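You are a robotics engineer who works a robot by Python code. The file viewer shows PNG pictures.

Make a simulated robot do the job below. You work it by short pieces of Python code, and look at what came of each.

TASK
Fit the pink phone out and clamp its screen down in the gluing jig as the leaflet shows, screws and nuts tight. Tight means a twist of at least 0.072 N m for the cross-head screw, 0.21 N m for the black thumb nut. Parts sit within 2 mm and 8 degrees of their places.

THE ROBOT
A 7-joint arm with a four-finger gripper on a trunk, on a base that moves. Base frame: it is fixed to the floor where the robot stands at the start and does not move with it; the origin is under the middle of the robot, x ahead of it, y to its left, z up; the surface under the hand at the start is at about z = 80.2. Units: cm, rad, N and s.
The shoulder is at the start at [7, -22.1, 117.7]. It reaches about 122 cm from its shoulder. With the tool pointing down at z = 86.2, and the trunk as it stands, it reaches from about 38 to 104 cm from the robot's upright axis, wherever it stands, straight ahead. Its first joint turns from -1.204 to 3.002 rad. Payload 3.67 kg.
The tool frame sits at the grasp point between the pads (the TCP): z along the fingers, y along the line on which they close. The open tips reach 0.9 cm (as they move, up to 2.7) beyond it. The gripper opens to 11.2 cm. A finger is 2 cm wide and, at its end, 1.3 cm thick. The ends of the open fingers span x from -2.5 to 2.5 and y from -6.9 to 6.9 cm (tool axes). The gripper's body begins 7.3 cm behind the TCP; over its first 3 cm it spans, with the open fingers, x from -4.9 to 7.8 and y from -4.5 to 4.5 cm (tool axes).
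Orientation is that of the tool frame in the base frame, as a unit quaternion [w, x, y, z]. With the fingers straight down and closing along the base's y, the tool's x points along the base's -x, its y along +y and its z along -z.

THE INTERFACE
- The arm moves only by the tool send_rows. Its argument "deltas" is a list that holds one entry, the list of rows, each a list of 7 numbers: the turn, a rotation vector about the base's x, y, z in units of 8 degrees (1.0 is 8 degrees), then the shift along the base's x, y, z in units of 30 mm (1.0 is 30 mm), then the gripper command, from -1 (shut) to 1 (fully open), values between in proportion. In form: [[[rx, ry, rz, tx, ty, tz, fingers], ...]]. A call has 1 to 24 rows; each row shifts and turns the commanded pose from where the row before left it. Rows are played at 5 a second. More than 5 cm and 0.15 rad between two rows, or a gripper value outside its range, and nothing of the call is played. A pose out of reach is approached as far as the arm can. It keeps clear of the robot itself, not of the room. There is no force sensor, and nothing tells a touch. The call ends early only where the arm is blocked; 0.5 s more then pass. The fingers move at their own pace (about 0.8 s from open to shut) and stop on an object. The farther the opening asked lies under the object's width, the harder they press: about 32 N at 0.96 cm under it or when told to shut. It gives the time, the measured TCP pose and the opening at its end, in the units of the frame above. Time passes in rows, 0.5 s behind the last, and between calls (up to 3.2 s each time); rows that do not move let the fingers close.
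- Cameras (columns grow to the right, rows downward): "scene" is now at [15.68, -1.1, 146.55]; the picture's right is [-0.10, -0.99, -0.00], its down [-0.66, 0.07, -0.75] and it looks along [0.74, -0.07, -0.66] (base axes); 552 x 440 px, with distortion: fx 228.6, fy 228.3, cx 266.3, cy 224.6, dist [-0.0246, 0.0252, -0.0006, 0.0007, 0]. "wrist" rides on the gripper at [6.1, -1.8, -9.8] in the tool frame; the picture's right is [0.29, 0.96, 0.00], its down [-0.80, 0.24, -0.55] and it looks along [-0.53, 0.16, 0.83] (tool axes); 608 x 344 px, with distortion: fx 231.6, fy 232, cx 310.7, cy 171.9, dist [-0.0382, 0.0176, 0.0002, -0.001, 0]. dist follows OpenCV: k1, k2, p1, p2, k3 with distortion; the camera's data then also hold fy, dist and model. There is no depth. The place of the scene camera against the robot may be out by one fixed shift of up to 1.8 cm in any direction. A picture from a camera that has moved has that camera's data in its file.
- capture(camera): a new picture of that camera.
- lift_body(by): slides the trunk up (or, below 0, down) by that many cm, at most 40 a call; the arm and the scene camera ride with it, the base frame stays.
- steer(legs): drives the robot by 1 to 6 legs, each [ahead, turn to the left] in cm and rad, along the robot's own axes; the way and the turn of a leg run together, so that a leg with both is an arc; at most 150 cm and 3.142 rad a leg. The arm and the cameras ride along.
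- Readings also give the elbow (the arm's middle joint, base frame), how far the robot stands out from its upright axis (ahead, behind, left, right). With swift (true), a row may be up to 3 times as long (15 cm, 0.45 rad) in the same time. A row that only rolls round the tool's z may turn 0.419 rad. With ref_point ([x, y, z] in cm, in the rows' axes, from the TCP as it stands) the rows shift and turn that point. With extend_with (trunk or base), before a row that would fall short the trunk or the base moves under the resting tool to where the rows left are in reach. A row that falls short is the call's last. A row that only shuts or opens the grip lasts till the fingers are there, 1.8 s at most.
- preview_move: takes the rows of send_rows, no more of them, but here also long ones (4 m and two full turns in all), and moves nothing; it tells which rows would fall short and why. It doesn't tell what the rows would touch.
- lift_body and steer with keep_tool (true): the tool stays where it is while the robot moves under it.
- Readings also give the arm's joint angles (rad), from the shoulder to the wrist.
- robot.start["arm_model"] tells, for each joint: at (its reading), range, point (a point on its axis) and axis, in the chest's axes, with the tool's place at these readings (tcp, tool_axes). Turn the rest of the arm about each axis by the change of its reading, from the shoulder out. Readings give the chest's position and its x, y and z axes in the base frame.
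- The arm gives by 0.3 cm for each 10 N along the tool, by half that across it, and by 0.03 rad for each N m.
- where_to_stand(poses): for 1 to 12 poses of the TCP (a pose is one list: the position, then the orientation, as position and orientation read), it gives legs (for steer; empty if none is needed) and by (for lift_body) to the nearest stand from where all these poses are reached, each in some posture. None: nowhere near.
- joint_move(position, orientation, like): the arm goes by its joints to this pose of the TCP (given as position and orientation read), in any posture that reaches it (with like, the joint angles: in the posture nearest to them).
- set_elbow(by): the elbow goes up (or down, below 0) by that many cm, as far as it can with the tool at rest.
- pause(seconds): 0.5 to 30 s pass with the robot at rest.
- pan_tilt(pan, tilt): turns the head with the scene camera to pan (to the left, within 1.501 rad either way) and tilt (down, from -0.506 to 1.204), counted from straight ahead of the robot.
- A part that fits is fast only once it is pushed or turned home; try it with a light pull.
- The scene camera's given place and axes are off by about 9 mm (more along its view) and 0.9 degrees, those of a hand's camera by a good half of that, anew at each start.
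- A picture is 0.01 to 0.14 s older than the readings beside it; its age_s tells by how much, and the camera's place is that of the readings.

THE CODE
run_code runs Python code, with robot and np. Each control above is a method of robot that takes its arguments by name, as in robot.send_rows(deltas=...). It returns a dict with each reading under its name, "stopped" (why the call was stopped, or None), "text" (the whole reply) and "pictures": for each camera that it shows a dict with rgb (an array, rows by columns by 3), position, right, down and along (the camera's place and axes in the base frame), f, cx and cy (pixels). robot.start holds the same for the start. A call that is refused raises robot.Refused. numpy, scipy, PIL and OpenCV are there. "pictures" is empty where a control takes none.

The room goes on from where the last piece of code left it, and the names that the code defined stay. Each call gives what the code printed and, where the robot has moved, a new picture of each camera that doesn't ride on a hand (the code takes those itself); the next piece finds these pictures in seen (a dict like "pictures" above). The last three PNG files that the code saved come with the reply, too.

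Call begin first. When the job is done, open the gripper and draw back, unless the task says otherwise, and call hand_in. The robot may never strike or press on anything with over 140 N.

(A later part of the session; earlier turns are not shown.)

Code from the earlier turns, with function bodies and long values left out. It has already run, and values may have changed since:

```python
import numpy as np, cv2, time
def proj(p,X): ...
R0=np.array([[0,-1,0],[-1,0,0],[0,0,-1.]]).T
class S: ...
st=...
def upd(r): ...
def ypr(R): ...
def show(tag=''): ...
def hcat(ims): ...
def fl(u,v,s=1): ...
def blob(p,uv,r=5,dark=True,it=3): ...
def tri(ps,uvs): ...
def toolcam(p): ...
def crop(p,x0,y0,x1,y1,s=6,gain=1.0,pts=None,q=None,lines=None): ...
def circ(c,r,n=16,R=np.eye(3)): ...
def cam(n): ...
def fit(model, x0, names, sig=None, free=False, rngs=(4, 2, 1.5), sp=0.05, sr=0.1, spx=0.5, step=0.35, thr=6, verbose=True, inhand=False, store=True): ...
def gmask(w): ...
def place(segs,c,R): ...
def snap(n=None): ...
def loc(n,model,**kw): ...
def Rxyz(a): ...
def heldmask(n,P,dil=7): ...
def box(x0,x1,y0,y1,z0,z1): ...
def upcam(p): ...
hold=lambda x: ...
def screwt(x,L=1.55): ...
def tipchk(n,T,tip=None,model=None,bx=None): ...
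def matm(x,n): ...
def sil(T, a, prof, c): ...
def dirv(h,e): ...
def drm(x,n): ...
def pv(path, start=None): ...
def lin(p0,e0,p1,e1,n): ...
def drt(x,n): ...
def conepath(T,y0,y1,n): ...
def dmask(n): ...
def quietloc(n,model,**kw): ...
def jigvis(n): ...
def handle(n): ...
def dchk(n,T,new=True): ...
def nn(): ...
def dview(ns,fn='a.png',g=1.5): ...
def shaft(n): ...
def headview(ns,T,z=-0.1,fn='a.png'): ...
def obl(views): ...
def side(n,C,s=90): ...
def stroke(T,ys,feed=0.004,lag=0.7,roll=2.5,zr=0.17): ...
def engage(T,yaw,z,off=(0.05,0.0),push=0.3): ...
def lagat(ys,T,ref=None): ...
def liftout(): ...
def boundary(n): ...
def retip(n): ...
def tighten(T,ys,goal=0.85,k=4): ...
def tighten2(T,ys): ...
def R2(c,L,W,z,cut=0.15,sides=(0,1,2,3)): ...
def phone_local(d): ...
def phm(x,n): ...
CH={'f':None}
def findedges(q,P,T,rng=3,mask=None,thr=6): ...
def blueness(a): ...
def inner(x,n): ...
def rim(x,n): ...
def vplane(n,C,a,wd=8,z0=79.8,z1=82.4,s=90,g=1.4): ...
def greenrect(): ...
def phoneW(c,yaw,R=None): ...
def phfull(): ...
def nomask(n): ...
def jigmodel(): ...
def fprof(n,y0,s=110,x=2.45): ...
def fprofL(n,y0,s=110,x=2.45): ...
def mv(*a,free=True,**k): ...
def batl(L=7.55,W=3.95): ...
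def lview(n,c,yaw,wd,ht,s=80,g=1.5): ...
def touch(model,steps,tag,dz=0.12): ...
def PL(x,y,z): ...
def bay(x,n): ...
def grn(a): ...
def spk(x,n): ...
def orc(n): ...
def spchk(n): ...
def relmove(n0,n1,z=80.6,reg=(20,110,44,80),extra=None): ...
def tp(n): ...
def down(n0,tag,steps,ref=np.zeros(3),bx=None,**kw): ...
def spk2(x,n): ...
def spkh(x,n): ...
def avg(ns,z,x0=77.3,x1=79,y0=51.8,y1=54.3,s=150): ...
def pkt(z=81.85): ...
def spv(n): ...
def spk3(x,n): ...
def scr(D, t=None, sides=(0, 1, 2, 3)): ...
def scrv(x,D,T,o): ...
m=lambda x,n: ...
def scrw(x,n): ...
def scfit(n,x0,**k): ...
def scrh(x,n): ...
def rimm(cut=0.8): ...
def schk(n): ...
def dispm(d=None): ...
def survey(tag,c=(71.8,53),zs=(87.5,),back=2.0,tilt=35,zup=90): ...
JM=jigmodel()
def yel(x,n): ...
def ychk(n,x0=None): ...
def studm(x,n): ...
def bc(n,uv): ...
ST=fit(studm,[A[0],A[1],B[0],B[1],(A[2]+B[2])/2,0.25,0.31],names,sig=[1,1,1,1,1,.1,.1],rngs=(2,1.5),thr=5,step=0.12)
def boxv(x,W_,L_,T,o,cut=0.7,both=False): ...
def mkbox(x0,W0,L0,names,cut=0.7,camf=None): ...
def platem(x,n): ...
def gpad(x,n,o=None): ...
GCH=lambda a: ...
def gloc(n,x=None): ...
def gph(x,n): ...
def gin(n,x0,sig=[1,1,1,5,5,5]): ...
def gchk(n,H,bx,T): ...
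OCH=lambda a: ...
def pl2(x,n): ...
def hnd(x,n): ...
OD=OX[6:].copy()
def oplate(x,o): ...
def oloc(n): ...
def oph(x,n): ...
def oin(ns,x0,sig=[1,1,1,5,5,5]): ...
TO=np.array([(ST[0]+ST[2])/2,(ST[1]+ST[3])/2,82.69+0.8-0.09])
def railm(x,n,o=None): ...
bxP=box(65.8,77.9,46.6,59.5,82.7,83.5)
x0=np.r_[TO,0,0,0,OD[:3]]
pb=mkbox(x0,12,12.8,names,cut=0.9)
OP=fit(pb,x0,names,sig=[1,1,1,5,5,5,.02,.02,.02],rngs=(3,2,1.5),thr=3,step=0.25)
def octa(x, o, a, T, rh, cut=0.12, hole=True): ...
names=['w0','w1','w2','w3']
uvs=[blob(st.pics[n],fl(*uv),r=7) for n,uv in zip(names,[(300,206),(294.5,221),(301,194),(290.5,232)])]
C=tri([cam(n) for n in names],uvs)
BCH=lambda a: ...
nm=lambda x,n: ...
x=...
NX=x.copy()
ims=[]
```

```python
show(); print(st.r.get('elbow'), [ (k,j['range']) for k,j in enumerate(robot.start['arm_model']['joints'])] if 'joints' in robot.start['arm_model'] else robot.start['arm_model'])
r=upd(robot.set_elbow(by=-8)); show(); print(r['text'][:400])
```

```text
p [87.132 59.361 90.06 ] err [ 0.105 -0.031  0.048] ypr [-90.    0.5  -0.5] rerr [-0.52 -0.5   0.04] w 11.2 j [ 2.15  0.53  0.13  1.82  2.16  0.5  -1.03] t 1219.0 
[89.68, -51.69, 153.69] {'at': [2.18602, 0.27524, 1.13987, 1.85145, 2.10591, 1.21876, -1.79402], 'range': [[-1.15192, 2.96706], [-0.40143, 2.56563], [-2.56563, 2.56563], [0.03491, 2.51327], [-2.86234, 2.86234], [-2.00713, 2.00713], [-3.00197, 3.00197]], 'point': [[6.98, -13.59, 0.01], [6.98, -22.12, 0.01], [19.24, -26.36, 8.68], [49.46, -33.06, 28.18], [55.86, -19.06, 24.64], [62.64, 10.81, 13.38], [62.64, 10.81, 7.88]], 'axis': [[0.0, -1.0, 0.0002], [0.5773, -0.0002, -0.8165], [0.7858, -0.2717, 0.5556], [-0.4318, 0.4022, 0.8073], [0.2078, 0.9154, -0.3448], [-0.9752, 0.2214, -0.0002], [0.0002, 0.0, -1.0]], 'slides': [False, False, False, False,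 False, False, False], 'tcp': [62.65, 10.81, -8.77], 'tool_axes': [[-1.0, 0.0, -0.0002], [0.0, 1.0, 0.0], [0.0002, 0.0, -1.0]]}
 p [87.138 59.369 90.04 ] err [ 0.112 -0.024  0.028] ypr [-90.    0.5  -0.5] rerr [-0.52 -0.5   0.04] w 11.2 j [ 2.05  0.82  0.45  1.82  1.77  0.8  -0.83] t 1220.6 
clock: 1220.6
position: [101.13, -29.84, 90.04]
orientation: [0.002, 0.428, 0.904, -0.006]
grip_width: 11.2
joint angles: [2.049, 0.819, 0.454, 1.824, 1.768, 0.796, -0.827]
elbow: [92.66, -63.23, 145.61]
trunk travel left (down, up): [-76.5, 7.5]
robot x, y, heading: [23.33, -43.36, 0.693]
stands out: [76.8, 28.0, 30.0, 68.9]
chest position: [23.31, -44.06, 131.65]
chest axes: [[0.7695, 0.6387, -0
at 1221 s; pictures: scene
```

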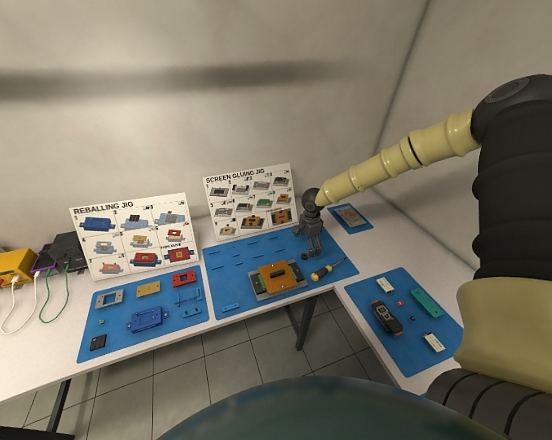

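```python
ND=NX[6:9].copy()
def nutloc(n,NC):
    P,R=loc(n,octa(NC,cam(n)['position'],*ND,hole=False),rngs=(3,2,1.5),thr=3,step=0.1,verbose=False); return P,R
def nuth(x,n): return place(octa(x,upcam(st.pics[n])['position'],*ND),(0,0,0),R0.T)
def picknut(NC,yaw,tag):
    mv((NC[0],NC[1],87),yaw=yaw,tilt=0,roll=0,w=4.0,hold=1,q=True)
    mv((NC[0],NC[1],85.0),hold=2,v=1,q=True); snap(tag+'0'); P,R=nutloc(tag+'0',NC); e=ypr(R)
    T=NC[:3]+[0,0,1.72]
    mv(d=T-P,tilt=st.e[1]-e[1]*0.7,roll=st.e[2]-e[2]*0.7,v=0.6,hold=2,free=False,q=True); snap(tag+'1'); P,R=nutloc(tag+'1',NC); print(P-T)
    return P,T
NC=np.r_[NX[:4],0,0]
P,T=picknut(NC,NC[3]+22.5-135,'x')
crop(st.pics['x1'],200,130,400,290,6,1.6,q=cam('x1'),lines=octa(NC,cam('x1')['position'],*ND)).save('a.png')
```

```text
x0 true [87.335 59.7   84.908] [-89.06   0.36  -0.45] true-cmd [ 0.035  0.076 -0.09 ]
x1 true [87.251 59.564 83.625] [-88.81   0.18  -0.05] true-cmd [-0.017  0.031 -0.045]
[-0.052 -0.045  0.045]
at 1225 s; pictures: scene, a.png
```

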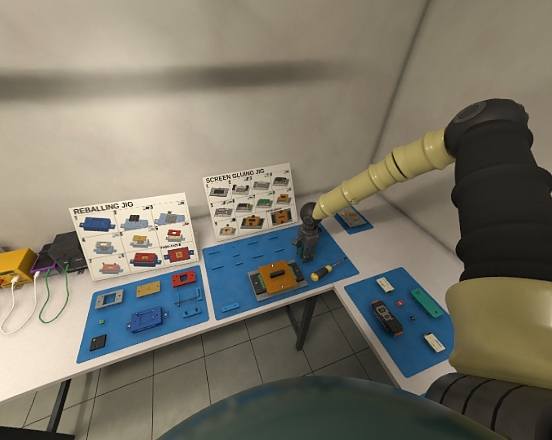

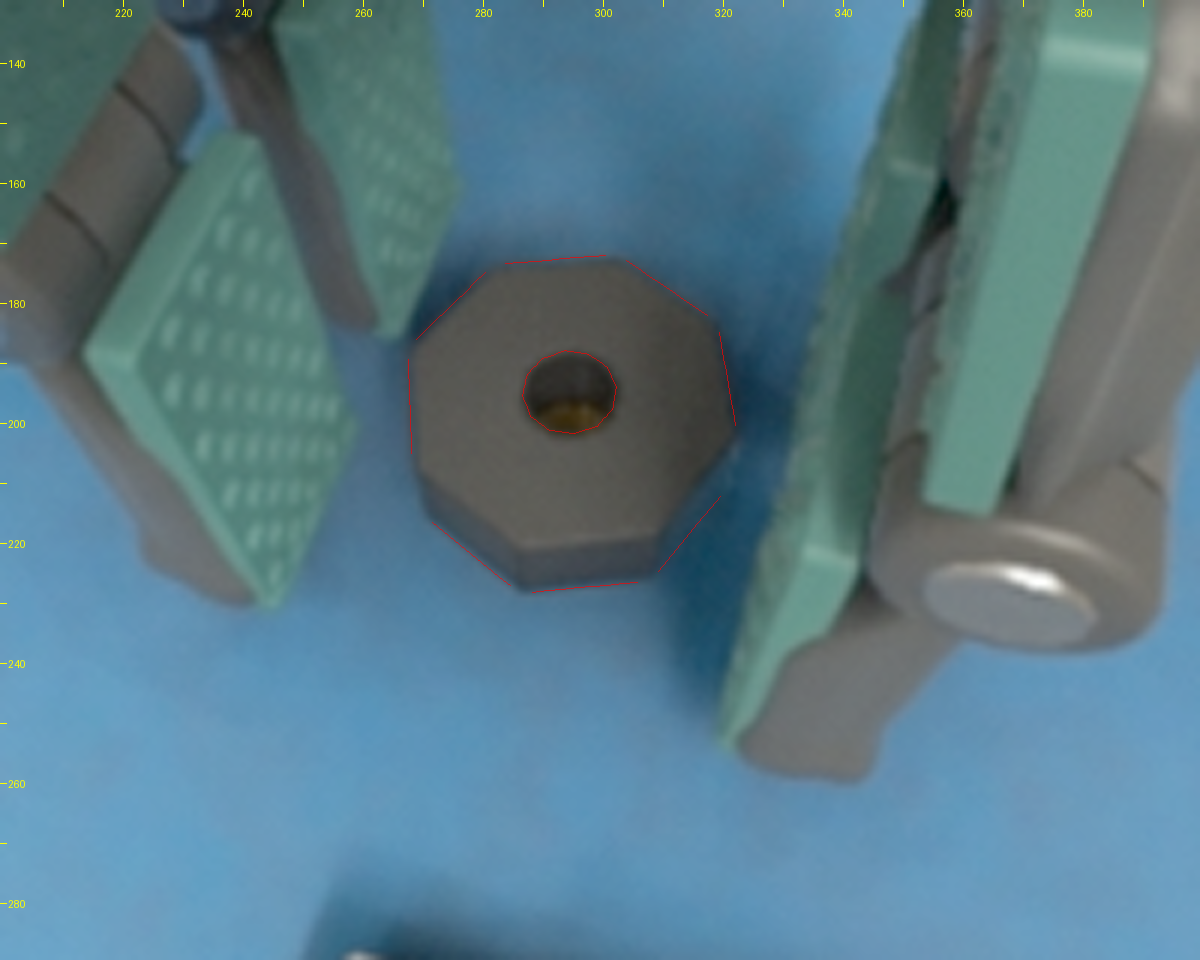

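```python
mv(d=(0.04,0.03,-0.25),hold=2,free=False,q=True); snap('x2'); P,R=nutloc('x2',NC); print(P-NC[:3])
mv(w=3.1,hold=2,free=False,q=True); mv(w=1.7,hold=4,free=False); snap('x3')
def nin(n,x0,sig=[1,1,0.1,10,1,1]): return fit(nuth,x0,[n],sig=sig,inhand=True,rngs=(2,1.5),thr=3,step=0.1)
nomask('x3'); HN1=nin('x3',[0,0,-1.5,22.5,0,0])
mv(d=(0,0,1.5),v=0.5,hold=2,free=False); snap('x4'); nomask('x4'); HN1=nin('x4',HN1)
hcat([crop(st.pics[n],230,140,360,260,7,1.6,q=toolcam(st.pics[n]),lines=nuth(HN1,n)) for n in ('x3','x4')]).save('a.png')
```

```text
x2 true [87.325 59.586 83.429] [-88.85   0.16  -0.05] true-cmd [0.018 0.023 0.009]
[ 0.023 -0.023  1.569]
 p [87.331 59.573 83.4  ] err [ 0.024  0.009 -0.021] ypr [-88.9   0.   -0.1] rerr [-0.41 -0.31 -0.11] w 2.84 j [ 1.93  0.79  0.46  1.76  1.73  0.71 -0.83] t 1227.7 
fit [-0.022 -0.058 -1.506 23.698  1.463 -0.32 ] sd [0.01  0.016 0.03  1.007 0.694 0.691]
   x3 n 92 med 0.24 
 p [87.202 59.73  84.92 ] err [-0.106  0.167 -0.001] ypr [-88.9   0.1  -0.2] rerr [-0.52 -0.36 -0.11] w 2.84 j [ 1.95  0.8   0.46  1.77  1.74  0.73 -0.84] t 1228.8 
fit [-0.027 -0.049 -1.542 23.97   2.266 -0.622] sd [0.009 0.017 0.03  0.976 0.715 0.679]
   x4 n 94 med 0.22
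at 1229 s; pictures: scene, a.png
```

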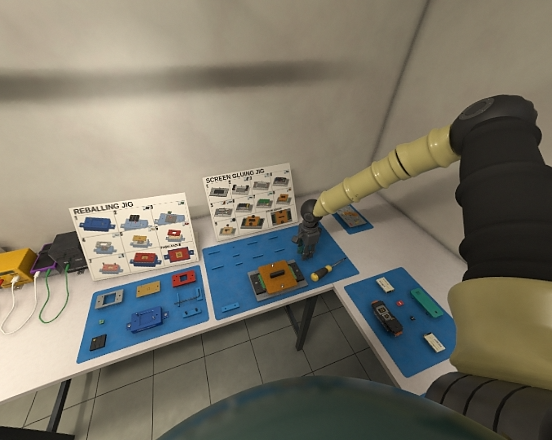

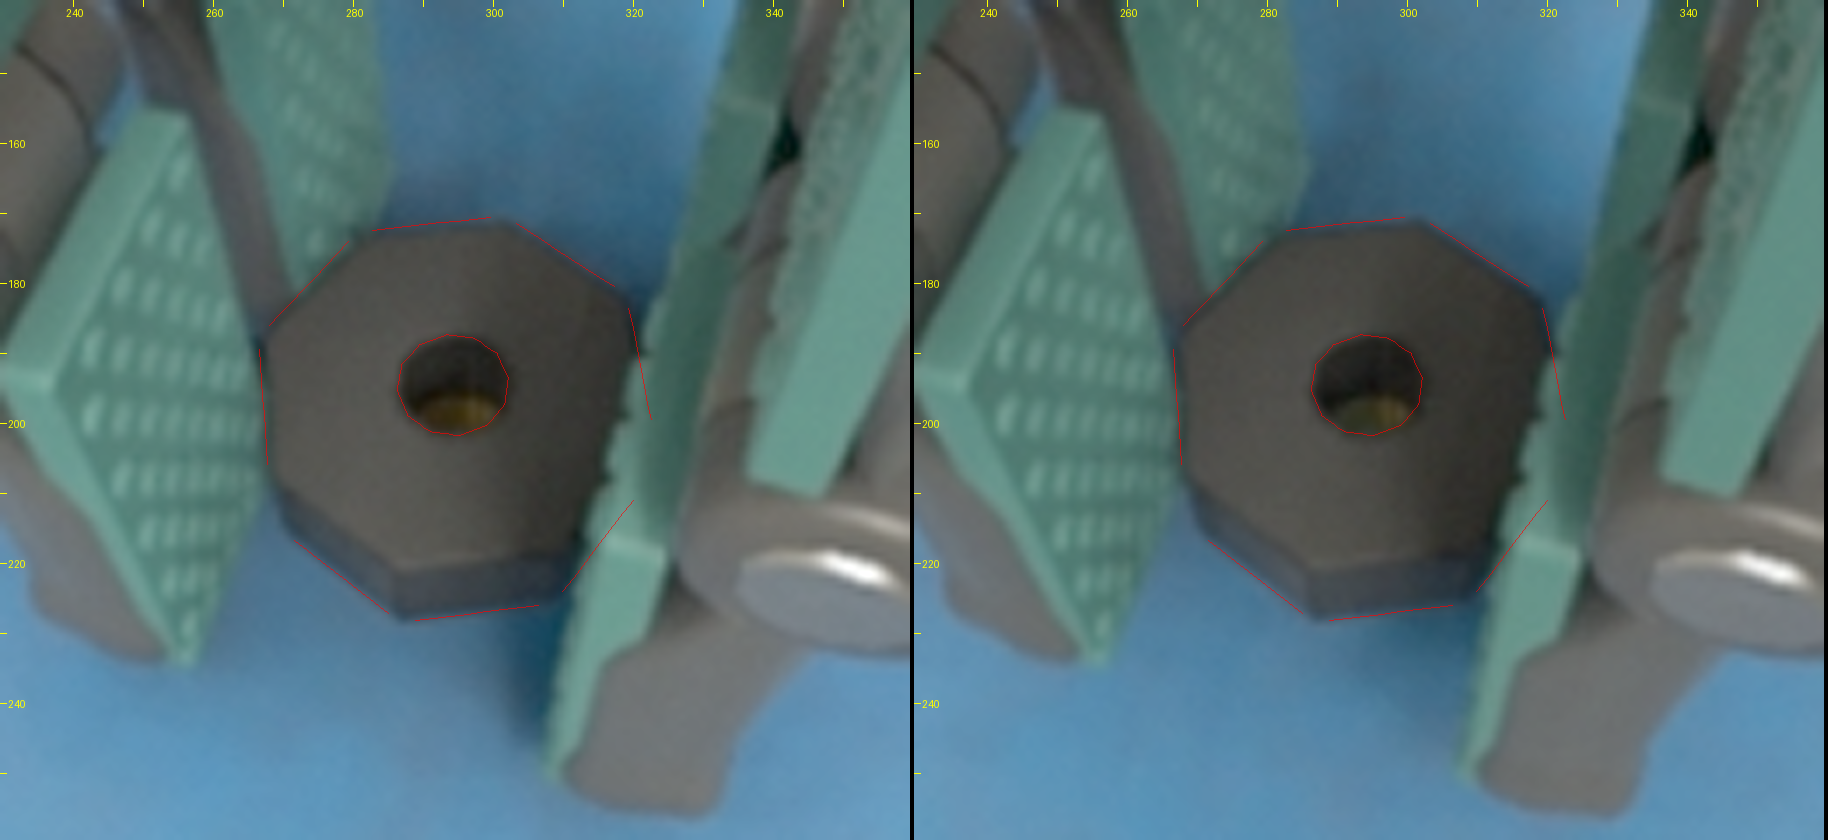

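```python
def occl(X,o,lo,hi):
    d=o-X; 
    with np.errstate(divide='ignore',invalid='ignore'):
        t1=(np.array(lo)-X)/d; t2=(np.array(hi)-X)/d
    tn=np.nanmax(np.minimum(t1,t2),1); tf=np.nanmin(np.maximum(t1,t2),1); return (tf>np.maximum(tn,0.0))&(tn<1)
def chop(S,L=0.35):
    out=[]
    for s in S:
        s=np.asarray(s,float); n=max(1,int(np.linalg.norm(s[1]-s[0])/L)); P=np.linspace(s[0],s[1],n+1); out+=[P[i:i+2] for i in range(n)]
    return out
NUTS=[]
def asm(n):
    o=cam(n)['position']; c=OP[:3]
    hb=([c[0]-3.15,c[1]-0.75,83.4],[c[0]+3.15,c[1]+0.75,85.75]); pbx=([c[0]-6.2,c[1]-6.6,82.6],[c[0]+6.2,c[1]+6.6,83.6])
    others=[([q[0]-1.7,q[1]-1.7,83.5],[q[0]+1.7,q[1]+1.7,86.2]) for q in NUTS]
    def keep(S,B):
        S=chop(S); M=np.array([s.mean(0) for s in S]); k=np.ones(len(S),bool)
        for b in B: k&=~occl(M,o,*b)
        return [s for s,kk in zip(S,k) if kk]
    S,vis,R,cc=boxv(OP[:6],OP[6],OP[7],0,o,0.9); S=place([s-np.array([0,0,OP[8]])*v for s,v in zip(S,vis)],cc,R)
    return keep(JM,[hb,pbx]+others)+keep(S,[hb]+others)
bxN=box(-1.6,1.6,-1.6,1.6,-3.3,-1.4)
def aloc(n,held=True):
    if held: heldmask(n,bxN)
    return quietloc(n,asm(n),rngs=(3,2,1.5),thr=5)
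HN1=np.array([-0.025,-0.03,-1.55]); NH=1.63
def nchk(n,stud):
    snap(n); P,R=aloc(n); U=R@R0.T; b=P+U@(HN1-[0,0,NH]); d=b-np.r_[stud,ST[4]]; e=ypr(R)
    ye=(e[0]-st.e[0]+180)%360-180
    print(n,'bottom rel stud top',d,'tilt,roll',e[1:].round(2),'yaw lag %.2f'%ye,'true-cmd',P-st.cp,'w',st.w,'j7 %.2f'%st.j[6]); return d,e
S1=ST[0:2].copy(); S2=ST[2:4].copy(); refN=R0.T@(HN1-[0,0,NH])
mv(d=(0,0,7),v=2,q=True)
mv((S1[0],S1[1],92),yaw=-40,tilt=0,roll=0,v=2); mv(yaw=20,hold=1); d,e=nchk('y0',S1)
crop(st.pics['y0'],100,60,500,344,3,1.3,q=cam('y0'),lines=asm('y0')+studm(ST,'y0')).save('a.png')
```

```text
p [71.719 47.694 91.98 ] err [-0.129 -0.153 -0.02 ] ypr [-40.1   0.2  -0.1] rerr [ 0.1  -0.23 -0.1 ] w 2.84 j [ 2.08  0.68  0.49  2.17  1.51  0.76 -1.14] t 1232.7 
 p [71.72 47.68 92.01] err [-0.102 -0.137  0.014] ypr [19.9  0.4 -0.2] rerr [ 0.45 -0.08 -0.06] w 2.84 j [ 2.1   0.66  0.46  2.17  1.52  0.73 -2.18] t 1235.0 
y0 bottom rel stud top [0.016 0.071 4.297] tilt,roll [ 0.47 -0.2 ] yaw lag -0.17 true-cmd [0.074 0.138 0.022] w 2.84 j7 -2.19
at 1235 s; pictures: scene, a.png
```

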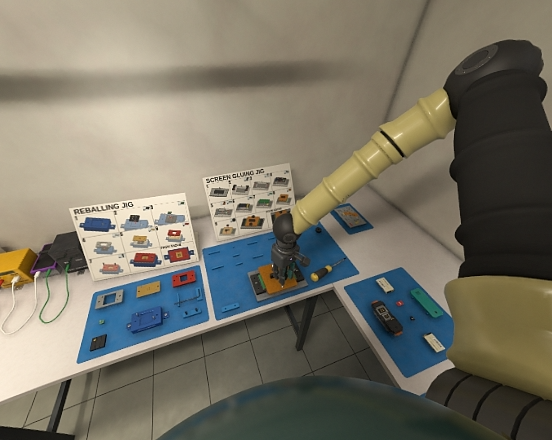

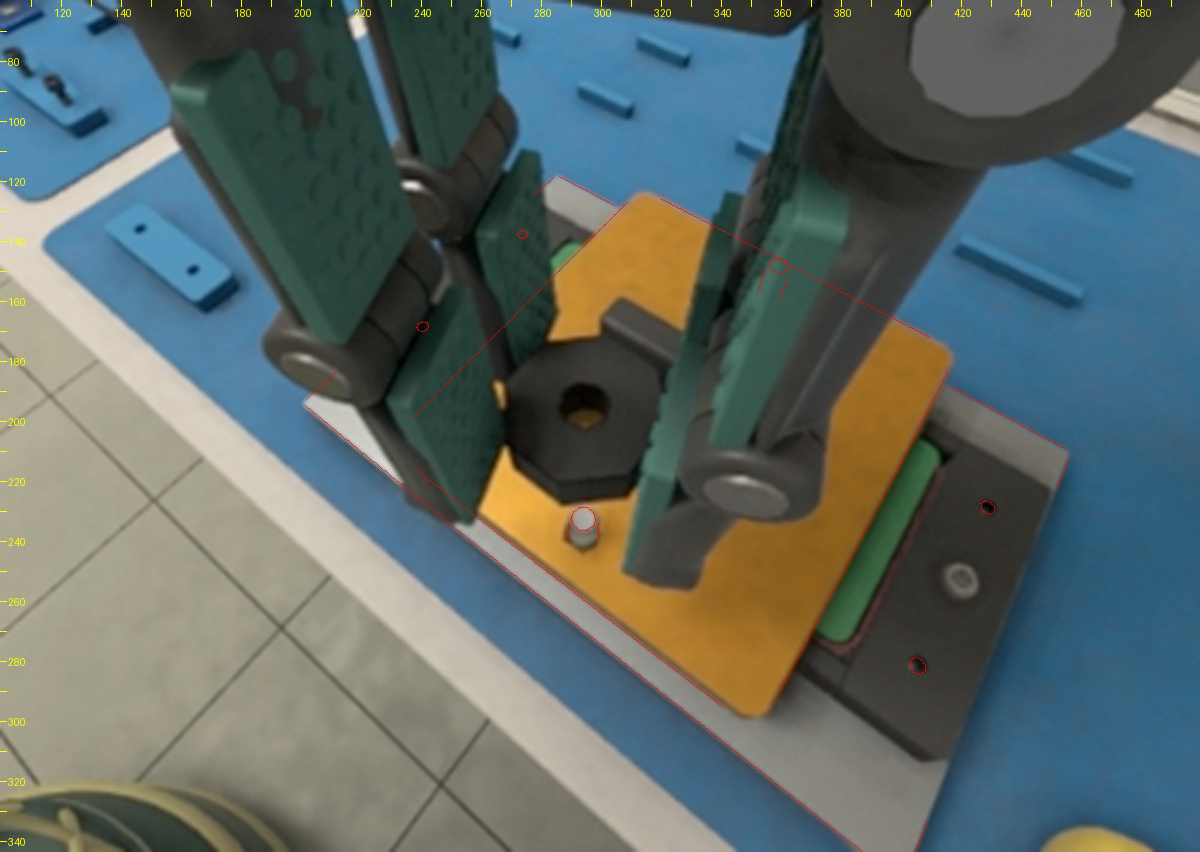

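```python
mv(d=np.r_[-d[:2],1.2-d[2]],yaw=50,tilt=st.e[1]-0.7*e[1],roll=st.e[2]-0.7*e[2],ref=refN,v=1,hold=2,free=False,q=True); d,e=nchk('y1',S1)
for i,z in enumerate([0.5,0.15]):
    mv(d=np.r_[-0.6*d[:2],z-d[2]],ref=refN,v=0.5,hold=2,free=False,q=True); d,e=nchk('y%d'%(i+2),S1)
base=tp('y3')[0][2]-st.cp[2]
for i in range(5):
    mv(d=np.r_[-0.3*d[:2],-0.12],v=0.5,hold=1,free=False,q=True); n='y%d'%(i+4); d,e=nchk(n,S1)
    if tp(n)[0][2]-st.cp[2]>base+0.12: break
crop(st.pics[n],200,130,400,290,6,1.6).save('a.png')
```

```text
y1 bottom rel stud top [0.091 0.033 1.158] tilt,roll [ 0.43 -0.05] yaw lag 0.27 true-cmd [ 0.192  0.164 -0.02 ] w 2.84 j7 -2.68
y2 bottom rel stud top [-0.026 -0.016  0.517] tilt,roll [ 0.37 -0.02] yaw lag 0.13 true-cmd [ 0.127  0.138 -0.004] w 2.84 j7 -2.67
y3 bottom rel stud top [0.032 0.006 0.155] tilt,roll [ 0.38 -0.03] yaw lag 0.11 true-cmd [0.17  0.15  0.002] w 2.79 j7 -2.67
y4 bottom rel stud top [-0.03  -0.021  0.007] tilt,roll [ 0.37 -0.05] yaw lag 0.13 true-cmd [ 0.117  0.124 -0.027] w 2.79 j7 -2.66
y5 bottom rel stud top [ 0.007 -0.037 -0.121] tilt,roll [ 0.37 -0.05] yaw lag 0.12 true-cmd [ 0.145  0.102 -0.034] w 2.79 j7 -2.66
y6 bottom rel stud top [-0.007  0.025 -0.215] tilt,roll [ 0.38 -0.05] yaw lag 0.13 true-cmd [ 0.134  0.153 -0.009] w 2.79 j7 -2.67
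y7 bottom rel stud top [ 0.01  -0.02  -0.338] tilt,roll [ 0.39 -0.07] yaw lag 0.13 true-cmd [ 0.148  0.113 -0.011] w 2.79 j7 -2.66
y8 bottom rel stud top [-0.026 -0.008 -0.42 ] tilt,roll [ 0.34 -0.06] yaw lag 0.12 true-cmd [0.113 0.122 0.027] w 2.79 j7 -2.66
at 1241 s; pictures: scene, a.png
```

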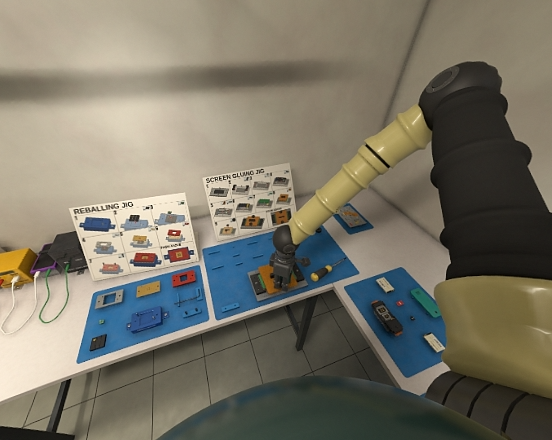

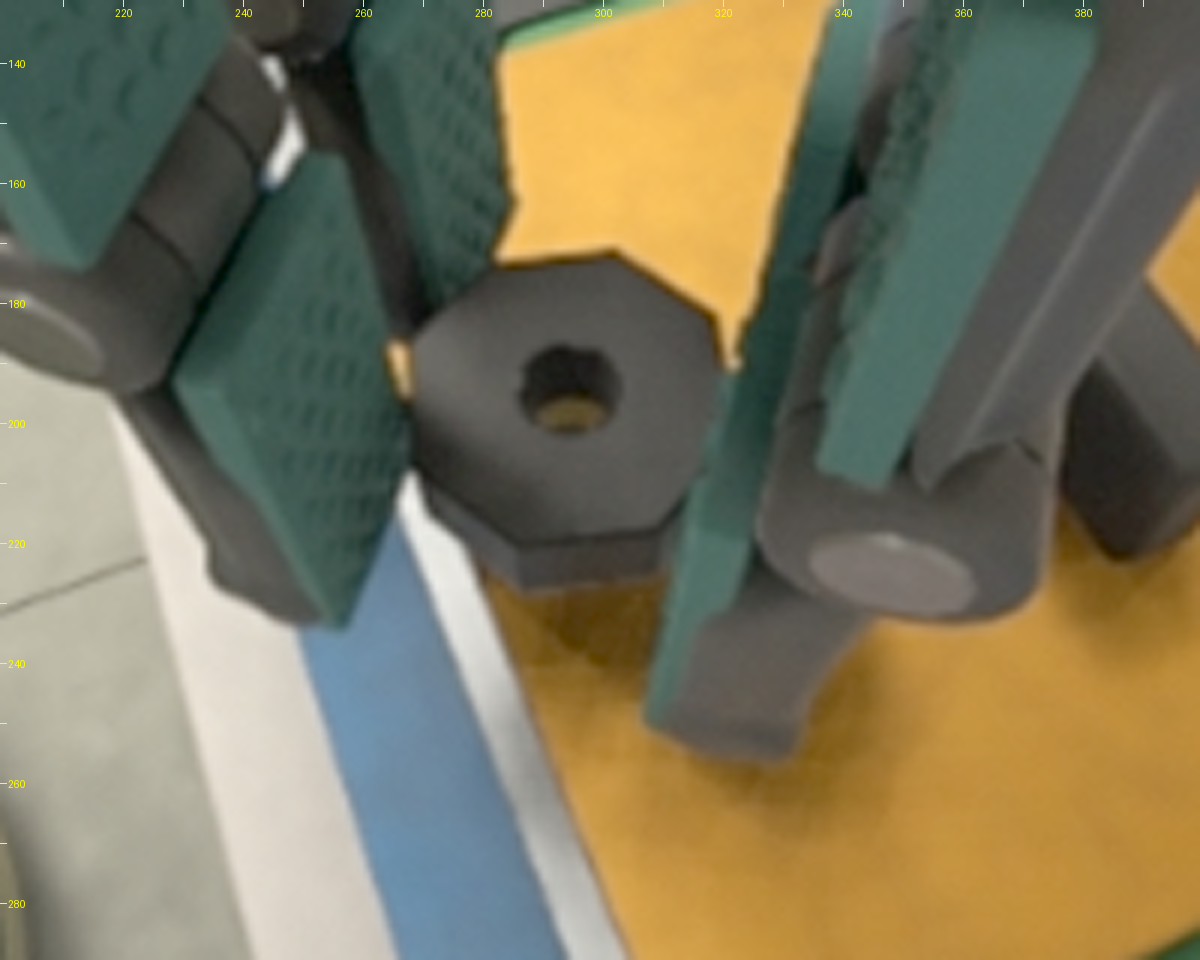

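```python
for i in range(4):
    mv(d=(0,0,-0.08),v=0.5,hold=1,free=False,q=True); n='z%d'%i; d,e=nchk(n,S1)
    if tp(n)[0][2]-st.cp[2]>0.12: break
nomask(n); nin(n,np.r_[HN1,23.5,0,0]); heldmask(n,bxN)
```

```text
z0 bottom rel stud top [ 0.005 -0.019 -0.515] tilt,roll [0.27 0.03] yaw lag 0.14 true-cmd [0.145 0.117 0.012] w 2.79 j7 -2.66
z1 bottom rel stud top [ 0.002 -0.028 -0.536] tilt,roll [0.29 0.06] yaw lag 0.12 true-cmd [0.144 0.108 0.071] w 2.79 j7 -2.66
z2 bottom rel stud top [ 0.003 -0.028 -0.537] tilt,roll [0.3  0.05] yaw lag 0.11 true-cmd [0.144 0.108 0.149] w 2.79 j7 -2.66
fit [-0.045  0.037 -1.67  22.783  0.117 -0.386] sd [0.01  0.019 0.033 0.945 0.787 0.775]
   z2 n 88 med 0.31
at 1243 s; pictures: scene
```

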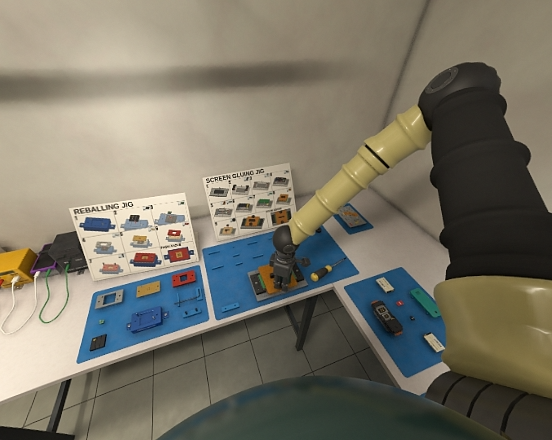

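```python
PITCH=0.125; cnt=[0]; LOG={1:[],2:[]}; TOT={1:0.,2:0.}
def nstate(k,stud,held=True):
    cnt[0]+=1; n='N%d'%cnt[0]; snap(n); P,R=aloc(n); e=ypr(R); lag=(e[0]-st.e[0]+180)%360-180
    p=st.pics[n]; mk=p['mask']; p['mask']=cv2.erode(gmask(p['w']).astype(np.uint8),np.ones((3,3),np.uint8))>0
    h=fit(nuth,np.r_[HN1,22.5,0,0],[n],sig=[.3,.3,0.02,10,.2,.2],inhand=True,rngs=(3,2,1.5),thr=3,step=0.1,verbose=False); p['mask']=mk
    U=R@R0.T; top=P+U@h[:3]; rl=(ypr(p['eR'])[0]-st.e[0]+180)%360-180
    LOG[k].append((TOT[k],top[2],lag,h[3]))
    print('%s tot %5.0f yaw %6.1f top z %.3f off (%.2f %.2f) t-c (%.2f %.2f %.2f) lag %.2f read %.2f inhand (%.2f %.2f) %.1f tilt %.1f %.1f w %.2f'%(n,TOT[k],st.e[0],top[2],*(top[:2]-stud),*(P-st.cp),lag,rl,h[0],h[1],h[3],e[1],e[2],st.w))
    return n,P,lag,h
def turn(k,stud,deg,dz=None,wv=12):
    dz=-PITCH*deg/360 if dz is None else dz
    try: mv(yaw=st.e[0]-deg,d=(0,0,dz),wv=wv,hold=1,free=False,q=True,rtol=2.5)
    finally: TOT[k]+=deg
    return nstate(k,stud)
nstate(1,S1)
for i in range(7): n,P,lag,h=turn(1,S1,45)
```

```text
N1 tot     0 yaw   50.0 top z 85.623 off (-0.02 -0.03) t-c (0.14 0.11 0.15) lag 0.11 read 0.04 inhand (-0.04 -0.01) 21.7 tilt 0.3 0.1 w 2.79
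N2 tot    45 yaw    5.0 top z 85.607 off (-0.03 -0.00) t-c (0.12 0.12 0.14) lag 0.24 read 0.02 inhand (-0.02 -0.01) 23.4 tilt 0.2 0.0 w 2.79
N3 tot    90 yaw  -40.0 top z 85.605 off (-0.04 -0.00) t-c (0.11 0.09 0.15) lag 0.86 read 0.49 inhand (-0.02 -0.01) 22.9 tilt 0.3 0.1 w 2.79
N4 tot   135 yaw  -85.0 top z 85.586 off (-0.06 -0.00) t-c (0.07 0.08 0.15) lag 0.25 read 0.28 inhand (-0.02 -0.01) 22.6 tilt 0.5 -0.0 w 2.79
N5 tot   180 yaw -130.0 top z 85.560 off (-0.05 -0.01) t-c (0.04 0.09 0.15) lag 0.67 read 0.04 inhand (-0.03 0.01) 22.9 tilt 0.4 0.0 w 2.79
N6 tot   225 yaw -175.0 top z 85.539 off (-0.03 -0.03) t-c (0.06 0.11 0.15) lag 0.66 read -0.04 inhand (-0.04 0.02) 22.8 tilt 0.5 -0.0 w 2.79
N7 tot   270 yaw -220.0 top z 85.527 off (-0.01 -0.03) t-c (0.12 0.11 0.14) lag 0.80 read 0.03 inhand (-0.03 0.02) 22.9 tilt 0.2 -0.2 w 2.79
N8 tot   315 yaw -265.0 top z 85.536 off (0.01 -0.03) t-c (0.15 0.11 0.16) lag -0.12 read -0.23 inhand (-0.04 0.01) 22.9 tilt 0.1 0.1 w 2.79
at 1251 s; pictures: scene
```

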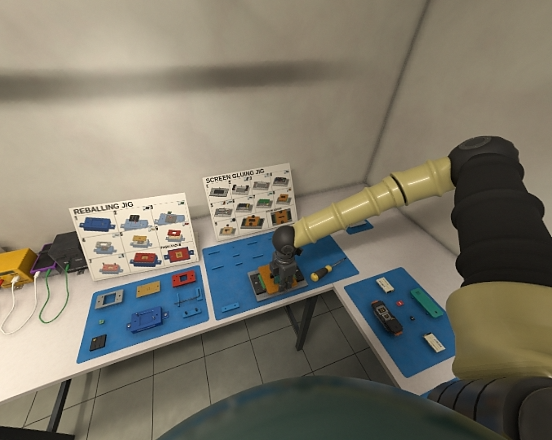

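```python
def rewind(k,stud,yaw,lift=0.0,wclose=1.7):
    if lift: mv(d=(0,0,lift),hold=1,free=False,q=True,rtol=2.5)
    mv(w=3.7,hold=2,free=False,q=True,rtol=2.5)
    mv(yaw=yaw,wv=20,hold=1,free=False,q=True)
    return regrip(k,stud,wclose)
def regrip(k,stud,wclose=1.7,ztop=None):
    cnt[0]+=1; n='N%d'%cnt[0]; snap(n); P,R=aloc(n); U=R@R0.T
    ztop=LOG[k][-1][1] if ztop is None else ztop
    p=st.pics[n]; mk=p.pop('mask')
    x=fit(lambda x,n: octa(x,cam(n)['position'],*ND),np.r_[stud,ztop,ypr(R)[0]+22.5,0,0],[n],sig=[.05,.05,0.1,15,.01,.01],rngs=(3,2,1.5),thr=3,step=0.1,verbose=False); p['mask']=mk
    dy=x[3]-ypr(R)[0]-22.5; c=P+U@np.array([0,0,-2.1]); off=c[:2]-stud
    print('  open: nut top',x[:3],'nut yaw rel %.1f'%dy,'hand off',off,'z above top %.2f'%(P[2]-x[2]))
    mv(d=np.r_[-0.6*off,0.6*(ztop+1.55-P[2])],yaw=st.e[0]+(dy if abs(dy)>3 else 0),hold=1,free=False,q=True)
    mv(w=3.1,hold=1,free=False,q=True); mv(w=wclose,hold=3,free=False,q=True)
    return nstate(k,stud)
rewind(1,S1,50,lift=0.13)
for i in range(3): n,P,lag,h=turn(1,S1,105)
crop(st.pics[n],200,130,400,290,6,1.6).save('a.png')
```

```text
open: nut top [71.843 47.838 85.49 ] nut yaw rel 0.4 hand off [0.018 0.053] z above top 1.66
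N10 tot   315 yaw   50.0 top z 85.563 off (0.01 -0.04) t-c (0.13 0.16 0.11) lag 0.17 read 0.07 inhand (-0.03 -0.07) 20.5 tilt 0.1 0.0 w 2.86
N11 tot   420 yaw  -55.0 top z 85.528 off (-0.05 -0.03) t-c (0.13 0.14 0.10) lag -0.07 read -0.07 inhand (0.00 -0.05) 21.9 tilt 0.1 -0.1 w 2.86
N12 tot   525 yaw -160.0 top z 85.483 off (-0.04 0.01) t-c (0.08 0.10 0.11) lag 0.49 read 0.08 inhand (-0.04 -0.04) 19.8 tilt 0.4 0.0 w 2.86
N13 tot   630 yaw -265.0 top z 85.477 off (0.04 0.01) t-c (0.15 0.15 0.12) lag 0.09 read -0.27 inhand (0.00 -0.04) 23.5 tilt 0.3 0.1 w 2.81
at 1265 s; pictures: scene, a.png
```

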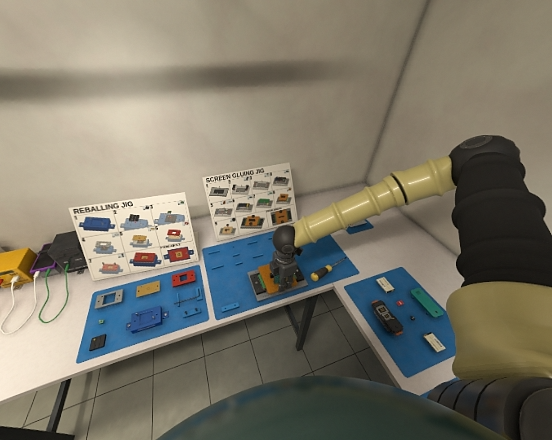

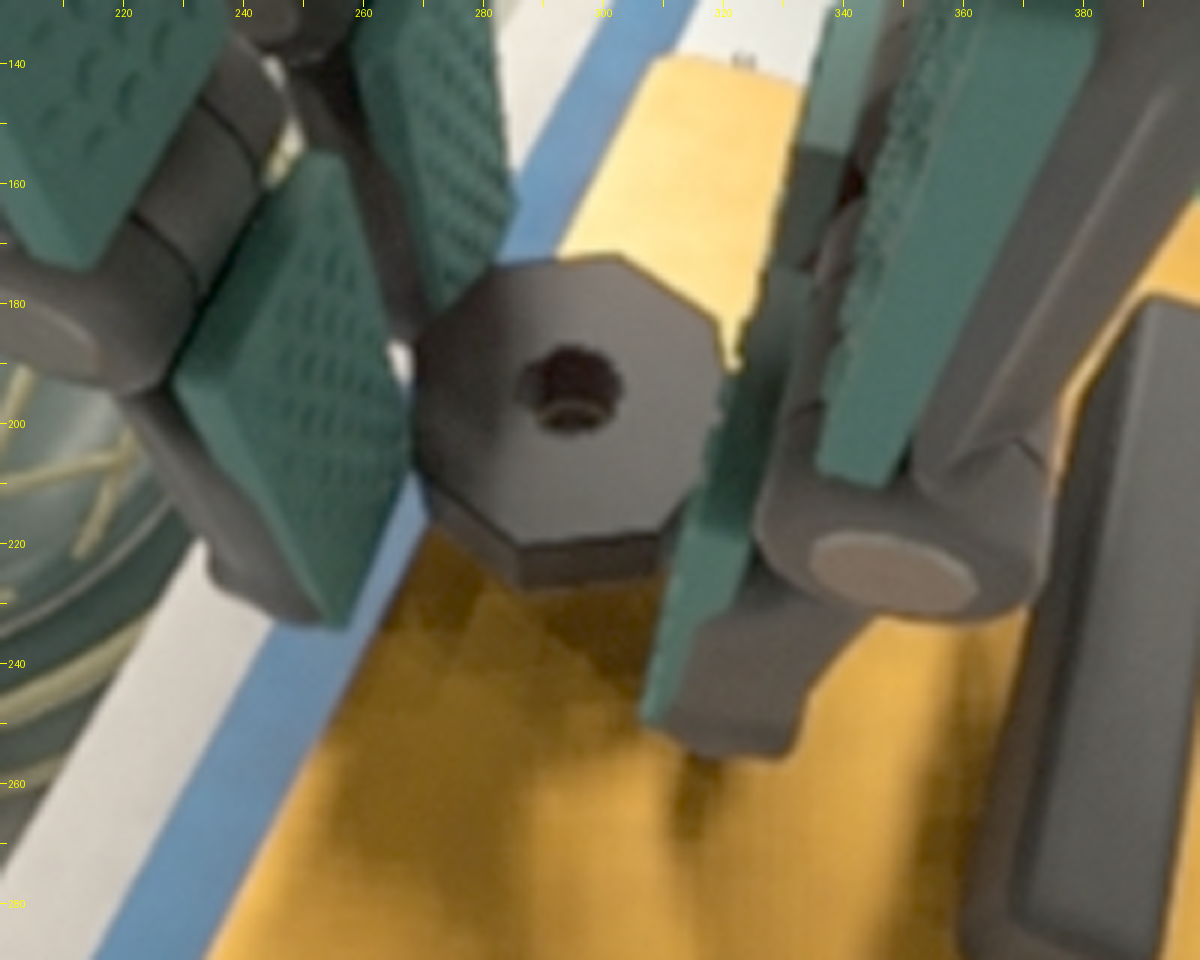

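```python
Z0={1:85.62}
def rewind(k,stud,yaw,lift=0.0,wclose=1.7):
    if lift: mv(d=(0,0,lift),hold=1,free=False,q=True,rtol=2.5)
    mv(w=3.7,hold=2,free=False,q=True,rtol=2.5)
    mv(yaw=yaw,wv=20,hold=1,free=False,q=True)
    return regrip(k,stud,wclose,ztop=Z0[k]-PITCH*TOT[k]/360)
for s_ in range(2):
    rewind(1,S1,50)
    for i in range(3):
        n,P,lag,h=turn(1,S1,105)
        if lag>1.2: raise RuntimeError('lag')
crop(st.pics[n],200,130,400,290,6,1.6).save('a.png')
```

```text
open: nut top [71.845 47.837 85.386] nut yaw rel 0.8 hand off [-0.04   0.013] z above top 1.76
N15 tot   630 yaw   50.0 top z 85.438 off (0.00 -0.05) t-c (0.11 0.16 0.21) lag 0.03 read 0.02 inhand (-0.04 -0.06) 20.9 tilt 0.3 -0.0 w 2.85
N16 tot   735 yaw  -55.0 top z 85.424 off (-0.06 -0.02) t-c (0.10 0.14 0.22) lag 0.00 read -0.23 inhand (-0.01 -0.05) 22.1 tilt 0.3 -0.1 w 2.85
N17 tot   840 yaw -160.0 top z 85.366 off (-0.02 -0.00) t-c (0.06 0.10 0.22) lag -0.27 read -0.21 inhand (-0.05 -0.03) 19.8 tilt 0.2 0.0 w 2.80
N18 tot   945 yaw -265.0 top z 85.360 off (0.03 -0.03) t-c (0.13 0.15 0.24) lag 0.05 read -0.03 inhand (-0.03 -0.02) 22.7 tilt 0.3 -0.0 w 2.80
  open: nut top [71.847 47.833 85.273] nut yaw rel 0.4 hand off [-0.059  0.017] z above top 1.69
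N20 tot   945 yaw   50.0 top z 85.345 off (0.02 -0.06) t-c (0.12 0.12 0.30) lag 0.13 read 0.10 inhand (-0.04 -0.01) 20.1 tilt 0.3 -0.2 w 2.82
N21 tot  1050 yaw  -55.0 top z 85.330 off (-0.06 -0.03) t-c (0.02 0.12 0.32) lag -0.34 read -0.39 inhand (-0.01 0.00) 22.0 tilt 0.3 -0.2 w 2.82
N22 tot  1155 yaw -160.0 top z 85.273 off (-0.04 -0.00) t-c (0.02 0.15 0.31) lag -0.25 read -0.28 inhand (-0.03 0.00) 20.0 tilt 0.2 -0.0 w 2.82
N23 tot  1260 yaw -265.0 top z 85.259 off (0.03 -0.02) t-c (0.13 0.17 0.33) lag 0.58 read -0.18 inhand (-0.03 0.01) 21.1 tilt 0.3 0.0 w 2.82
at 1294 s; pictures: scene, a.png
```

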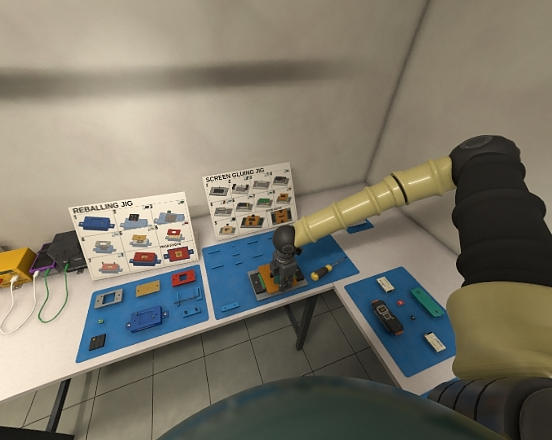

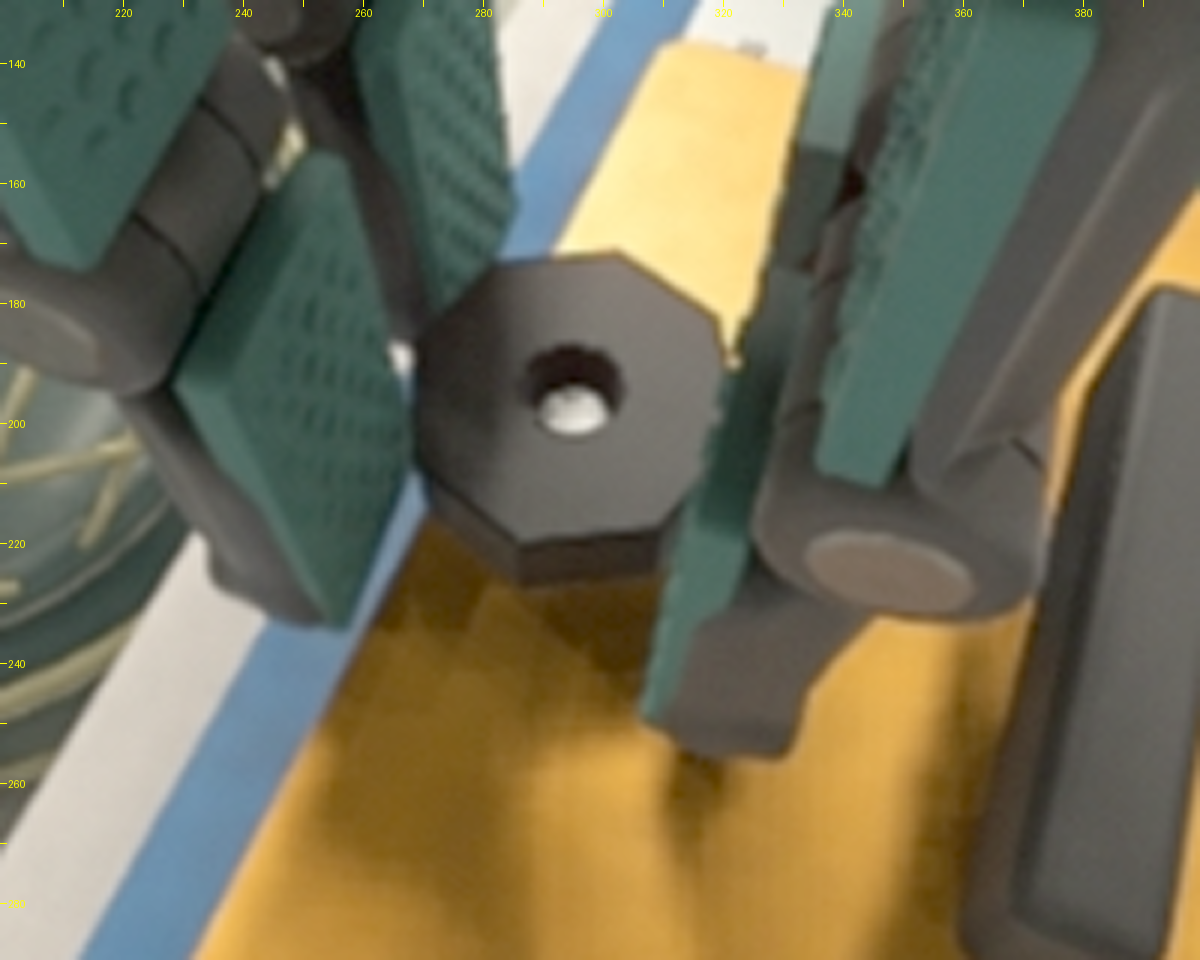

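```python
mv(w=3.7,hold=2,free=False,q=True); mv(d=(0,0,4),v=1.5,q=True); st.cp=st.cp+(tp(n)[0]-st.pics[n]['cp'])*np.array([0,0,1])*0.7
mv(yaw=-90,w=11.2,wv=15,q=True); NUTS[:]=[S1]
mv((66,48.5,89.5),tilt=30,q=True); mv((65.5,48.5,87.8),tilt=58,hold=1); snap('A10')
P,R=aloc('A10',held=False); print(P-st.cp)
mv((68,49,92),tilt=0,q=True)
mv((85,60,94),q=True); mv((99,72.5,88),hold=1,q=True); snap('B10')
mv((99,72.5,87),tilt=30,hold=1,q=True); snap('B11')
mv((101,71,90),tilt=0,q=True); mv(yaw=0,q=True); mv((101.4,71,88),hold=1,q=True); snap('B12')
mv((101.4,69.5,86.5),tilt=30,hold=1,q=True); snap('B13')
mv((101.4,71,89),tilt=0,q=True)
u_,v_=(np.array([607,343])-proj(cam('A10'),[S1[0],S1[1],84.2])[0]).astype(int)
crop(st.pics['A10'],u_-60,v_-40,u_+60,v_+40,10,1.6).save('a.png')
names=['B10','B11','B12','B13']
hcat([lview(n,np.array([101.4,72.5,81.86]),0,5,5,80,1.8) for n in names]).save('b.png')
```

```text
p [65.589 48.446 87.87 ] err [ 0.089 -0.054  0.07 ] ypr [-90.3  58.4   0.1] rerr [ 0.   -0.43 -0.27] w 11.19 j [1.78 0.1  0.6  1.88 1.62 1.62 0.08] t 1301.5 
[ 0.089  0.069 -0.094]
at 1319 s; pictures: scene, a.png, b.png
```

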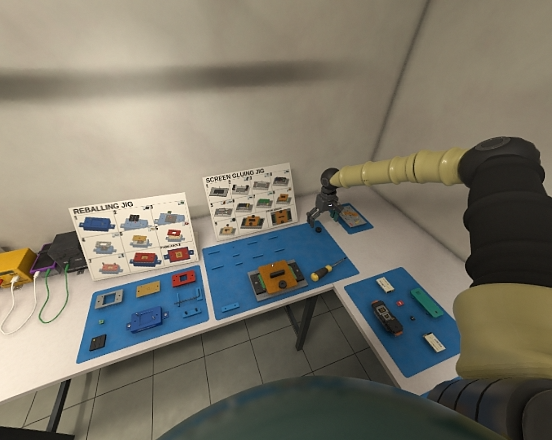

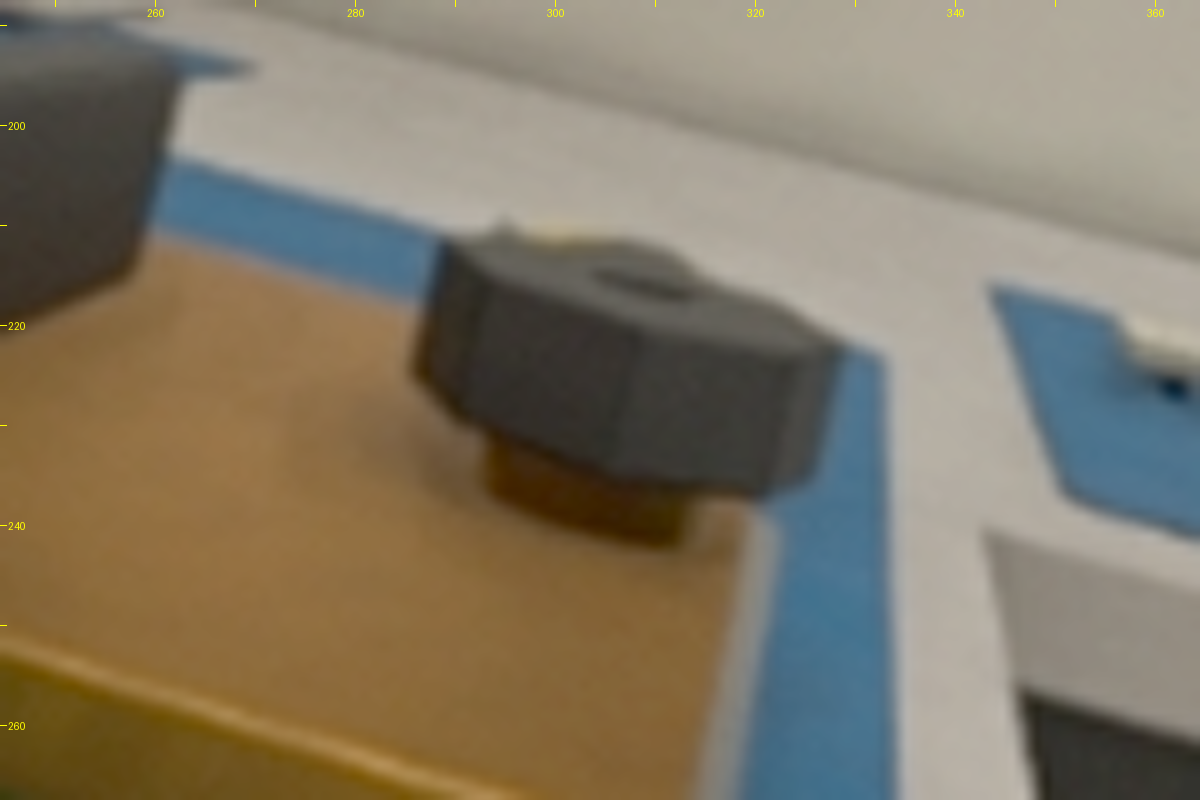

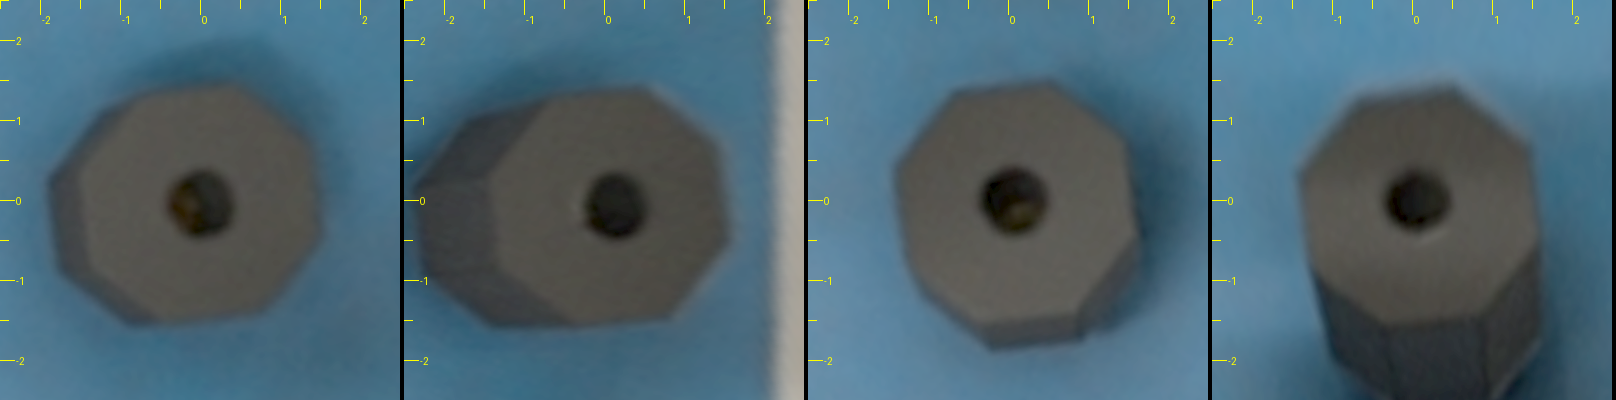

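```python
nm2=lambda x,n: octa(x[:6],cam(n)['position'],*ND)
x=fit(nm2,np.r_[101.45,72.47,81.86,6,0,0],names,sig=[1,1,0.05,10,.01,.01],rngs=(3,2,1.5),thr=3,step=0.12,free=True,sp=0.07,sr=0.1)
NC=np.r_[x[:4],0,0]
P,T=picknut(NC,NC[3]+22.5-45,'xx')
mv(d=np.r_[(T-P)[:2]*0.7,NC[2]+1.55-P[2]],hold=2,free=False,q=True); snap('xx2'); P,R=nutloc('xx2',NC); print(P-NC[:3])
crop(st.pics['xx2'],200,130,400,290,6,1.6,q=cam('xx2'),lines=octa(NC,cam('xx2')['position'],*ND)).save('a.png')
```

```text
fit [101.497  72.43   81.875   7.315   0.      0.   ] sd [0.037 0.038 0.032 0.599 0.01  0.01 ]
   B10 n 76 med 0.07 [ 0.085 -0.021 -0.05  -0.011 -0.008 -0.003]
   B11 n 76 med 0.24 [-0.092  0.006  0.072  0.005 -0.032  0.001]
   B12 n 73 med 0.07 [ 0.013 -0.037 -0.029 -0.014  0.008  0.   ]
   B13 n 64 med 0.18 [-0.006  0.052 -0.023  0.015 -0.005  0.   ]
xx0 true [101.504  72.43   85.095] [-15.42   0.22   0.  ] true-cmd [ 0.022 -0.013  0.097]
xx1 true [101.492  72.411  83.518] [-15.37   0.14  -0.01] true-cmd [ 0.016 -0.031  0.02 ]
[-0.006 -0.019 -0.077]
xx2 true [101.555  72.426  83.446] [-15.47   0.2   -0.05] true-cmd [ 0.075 -0.03   0.041]
[ 0.057 -0.004  1.572]
at 1323 s; pictures: scene, a.png
```

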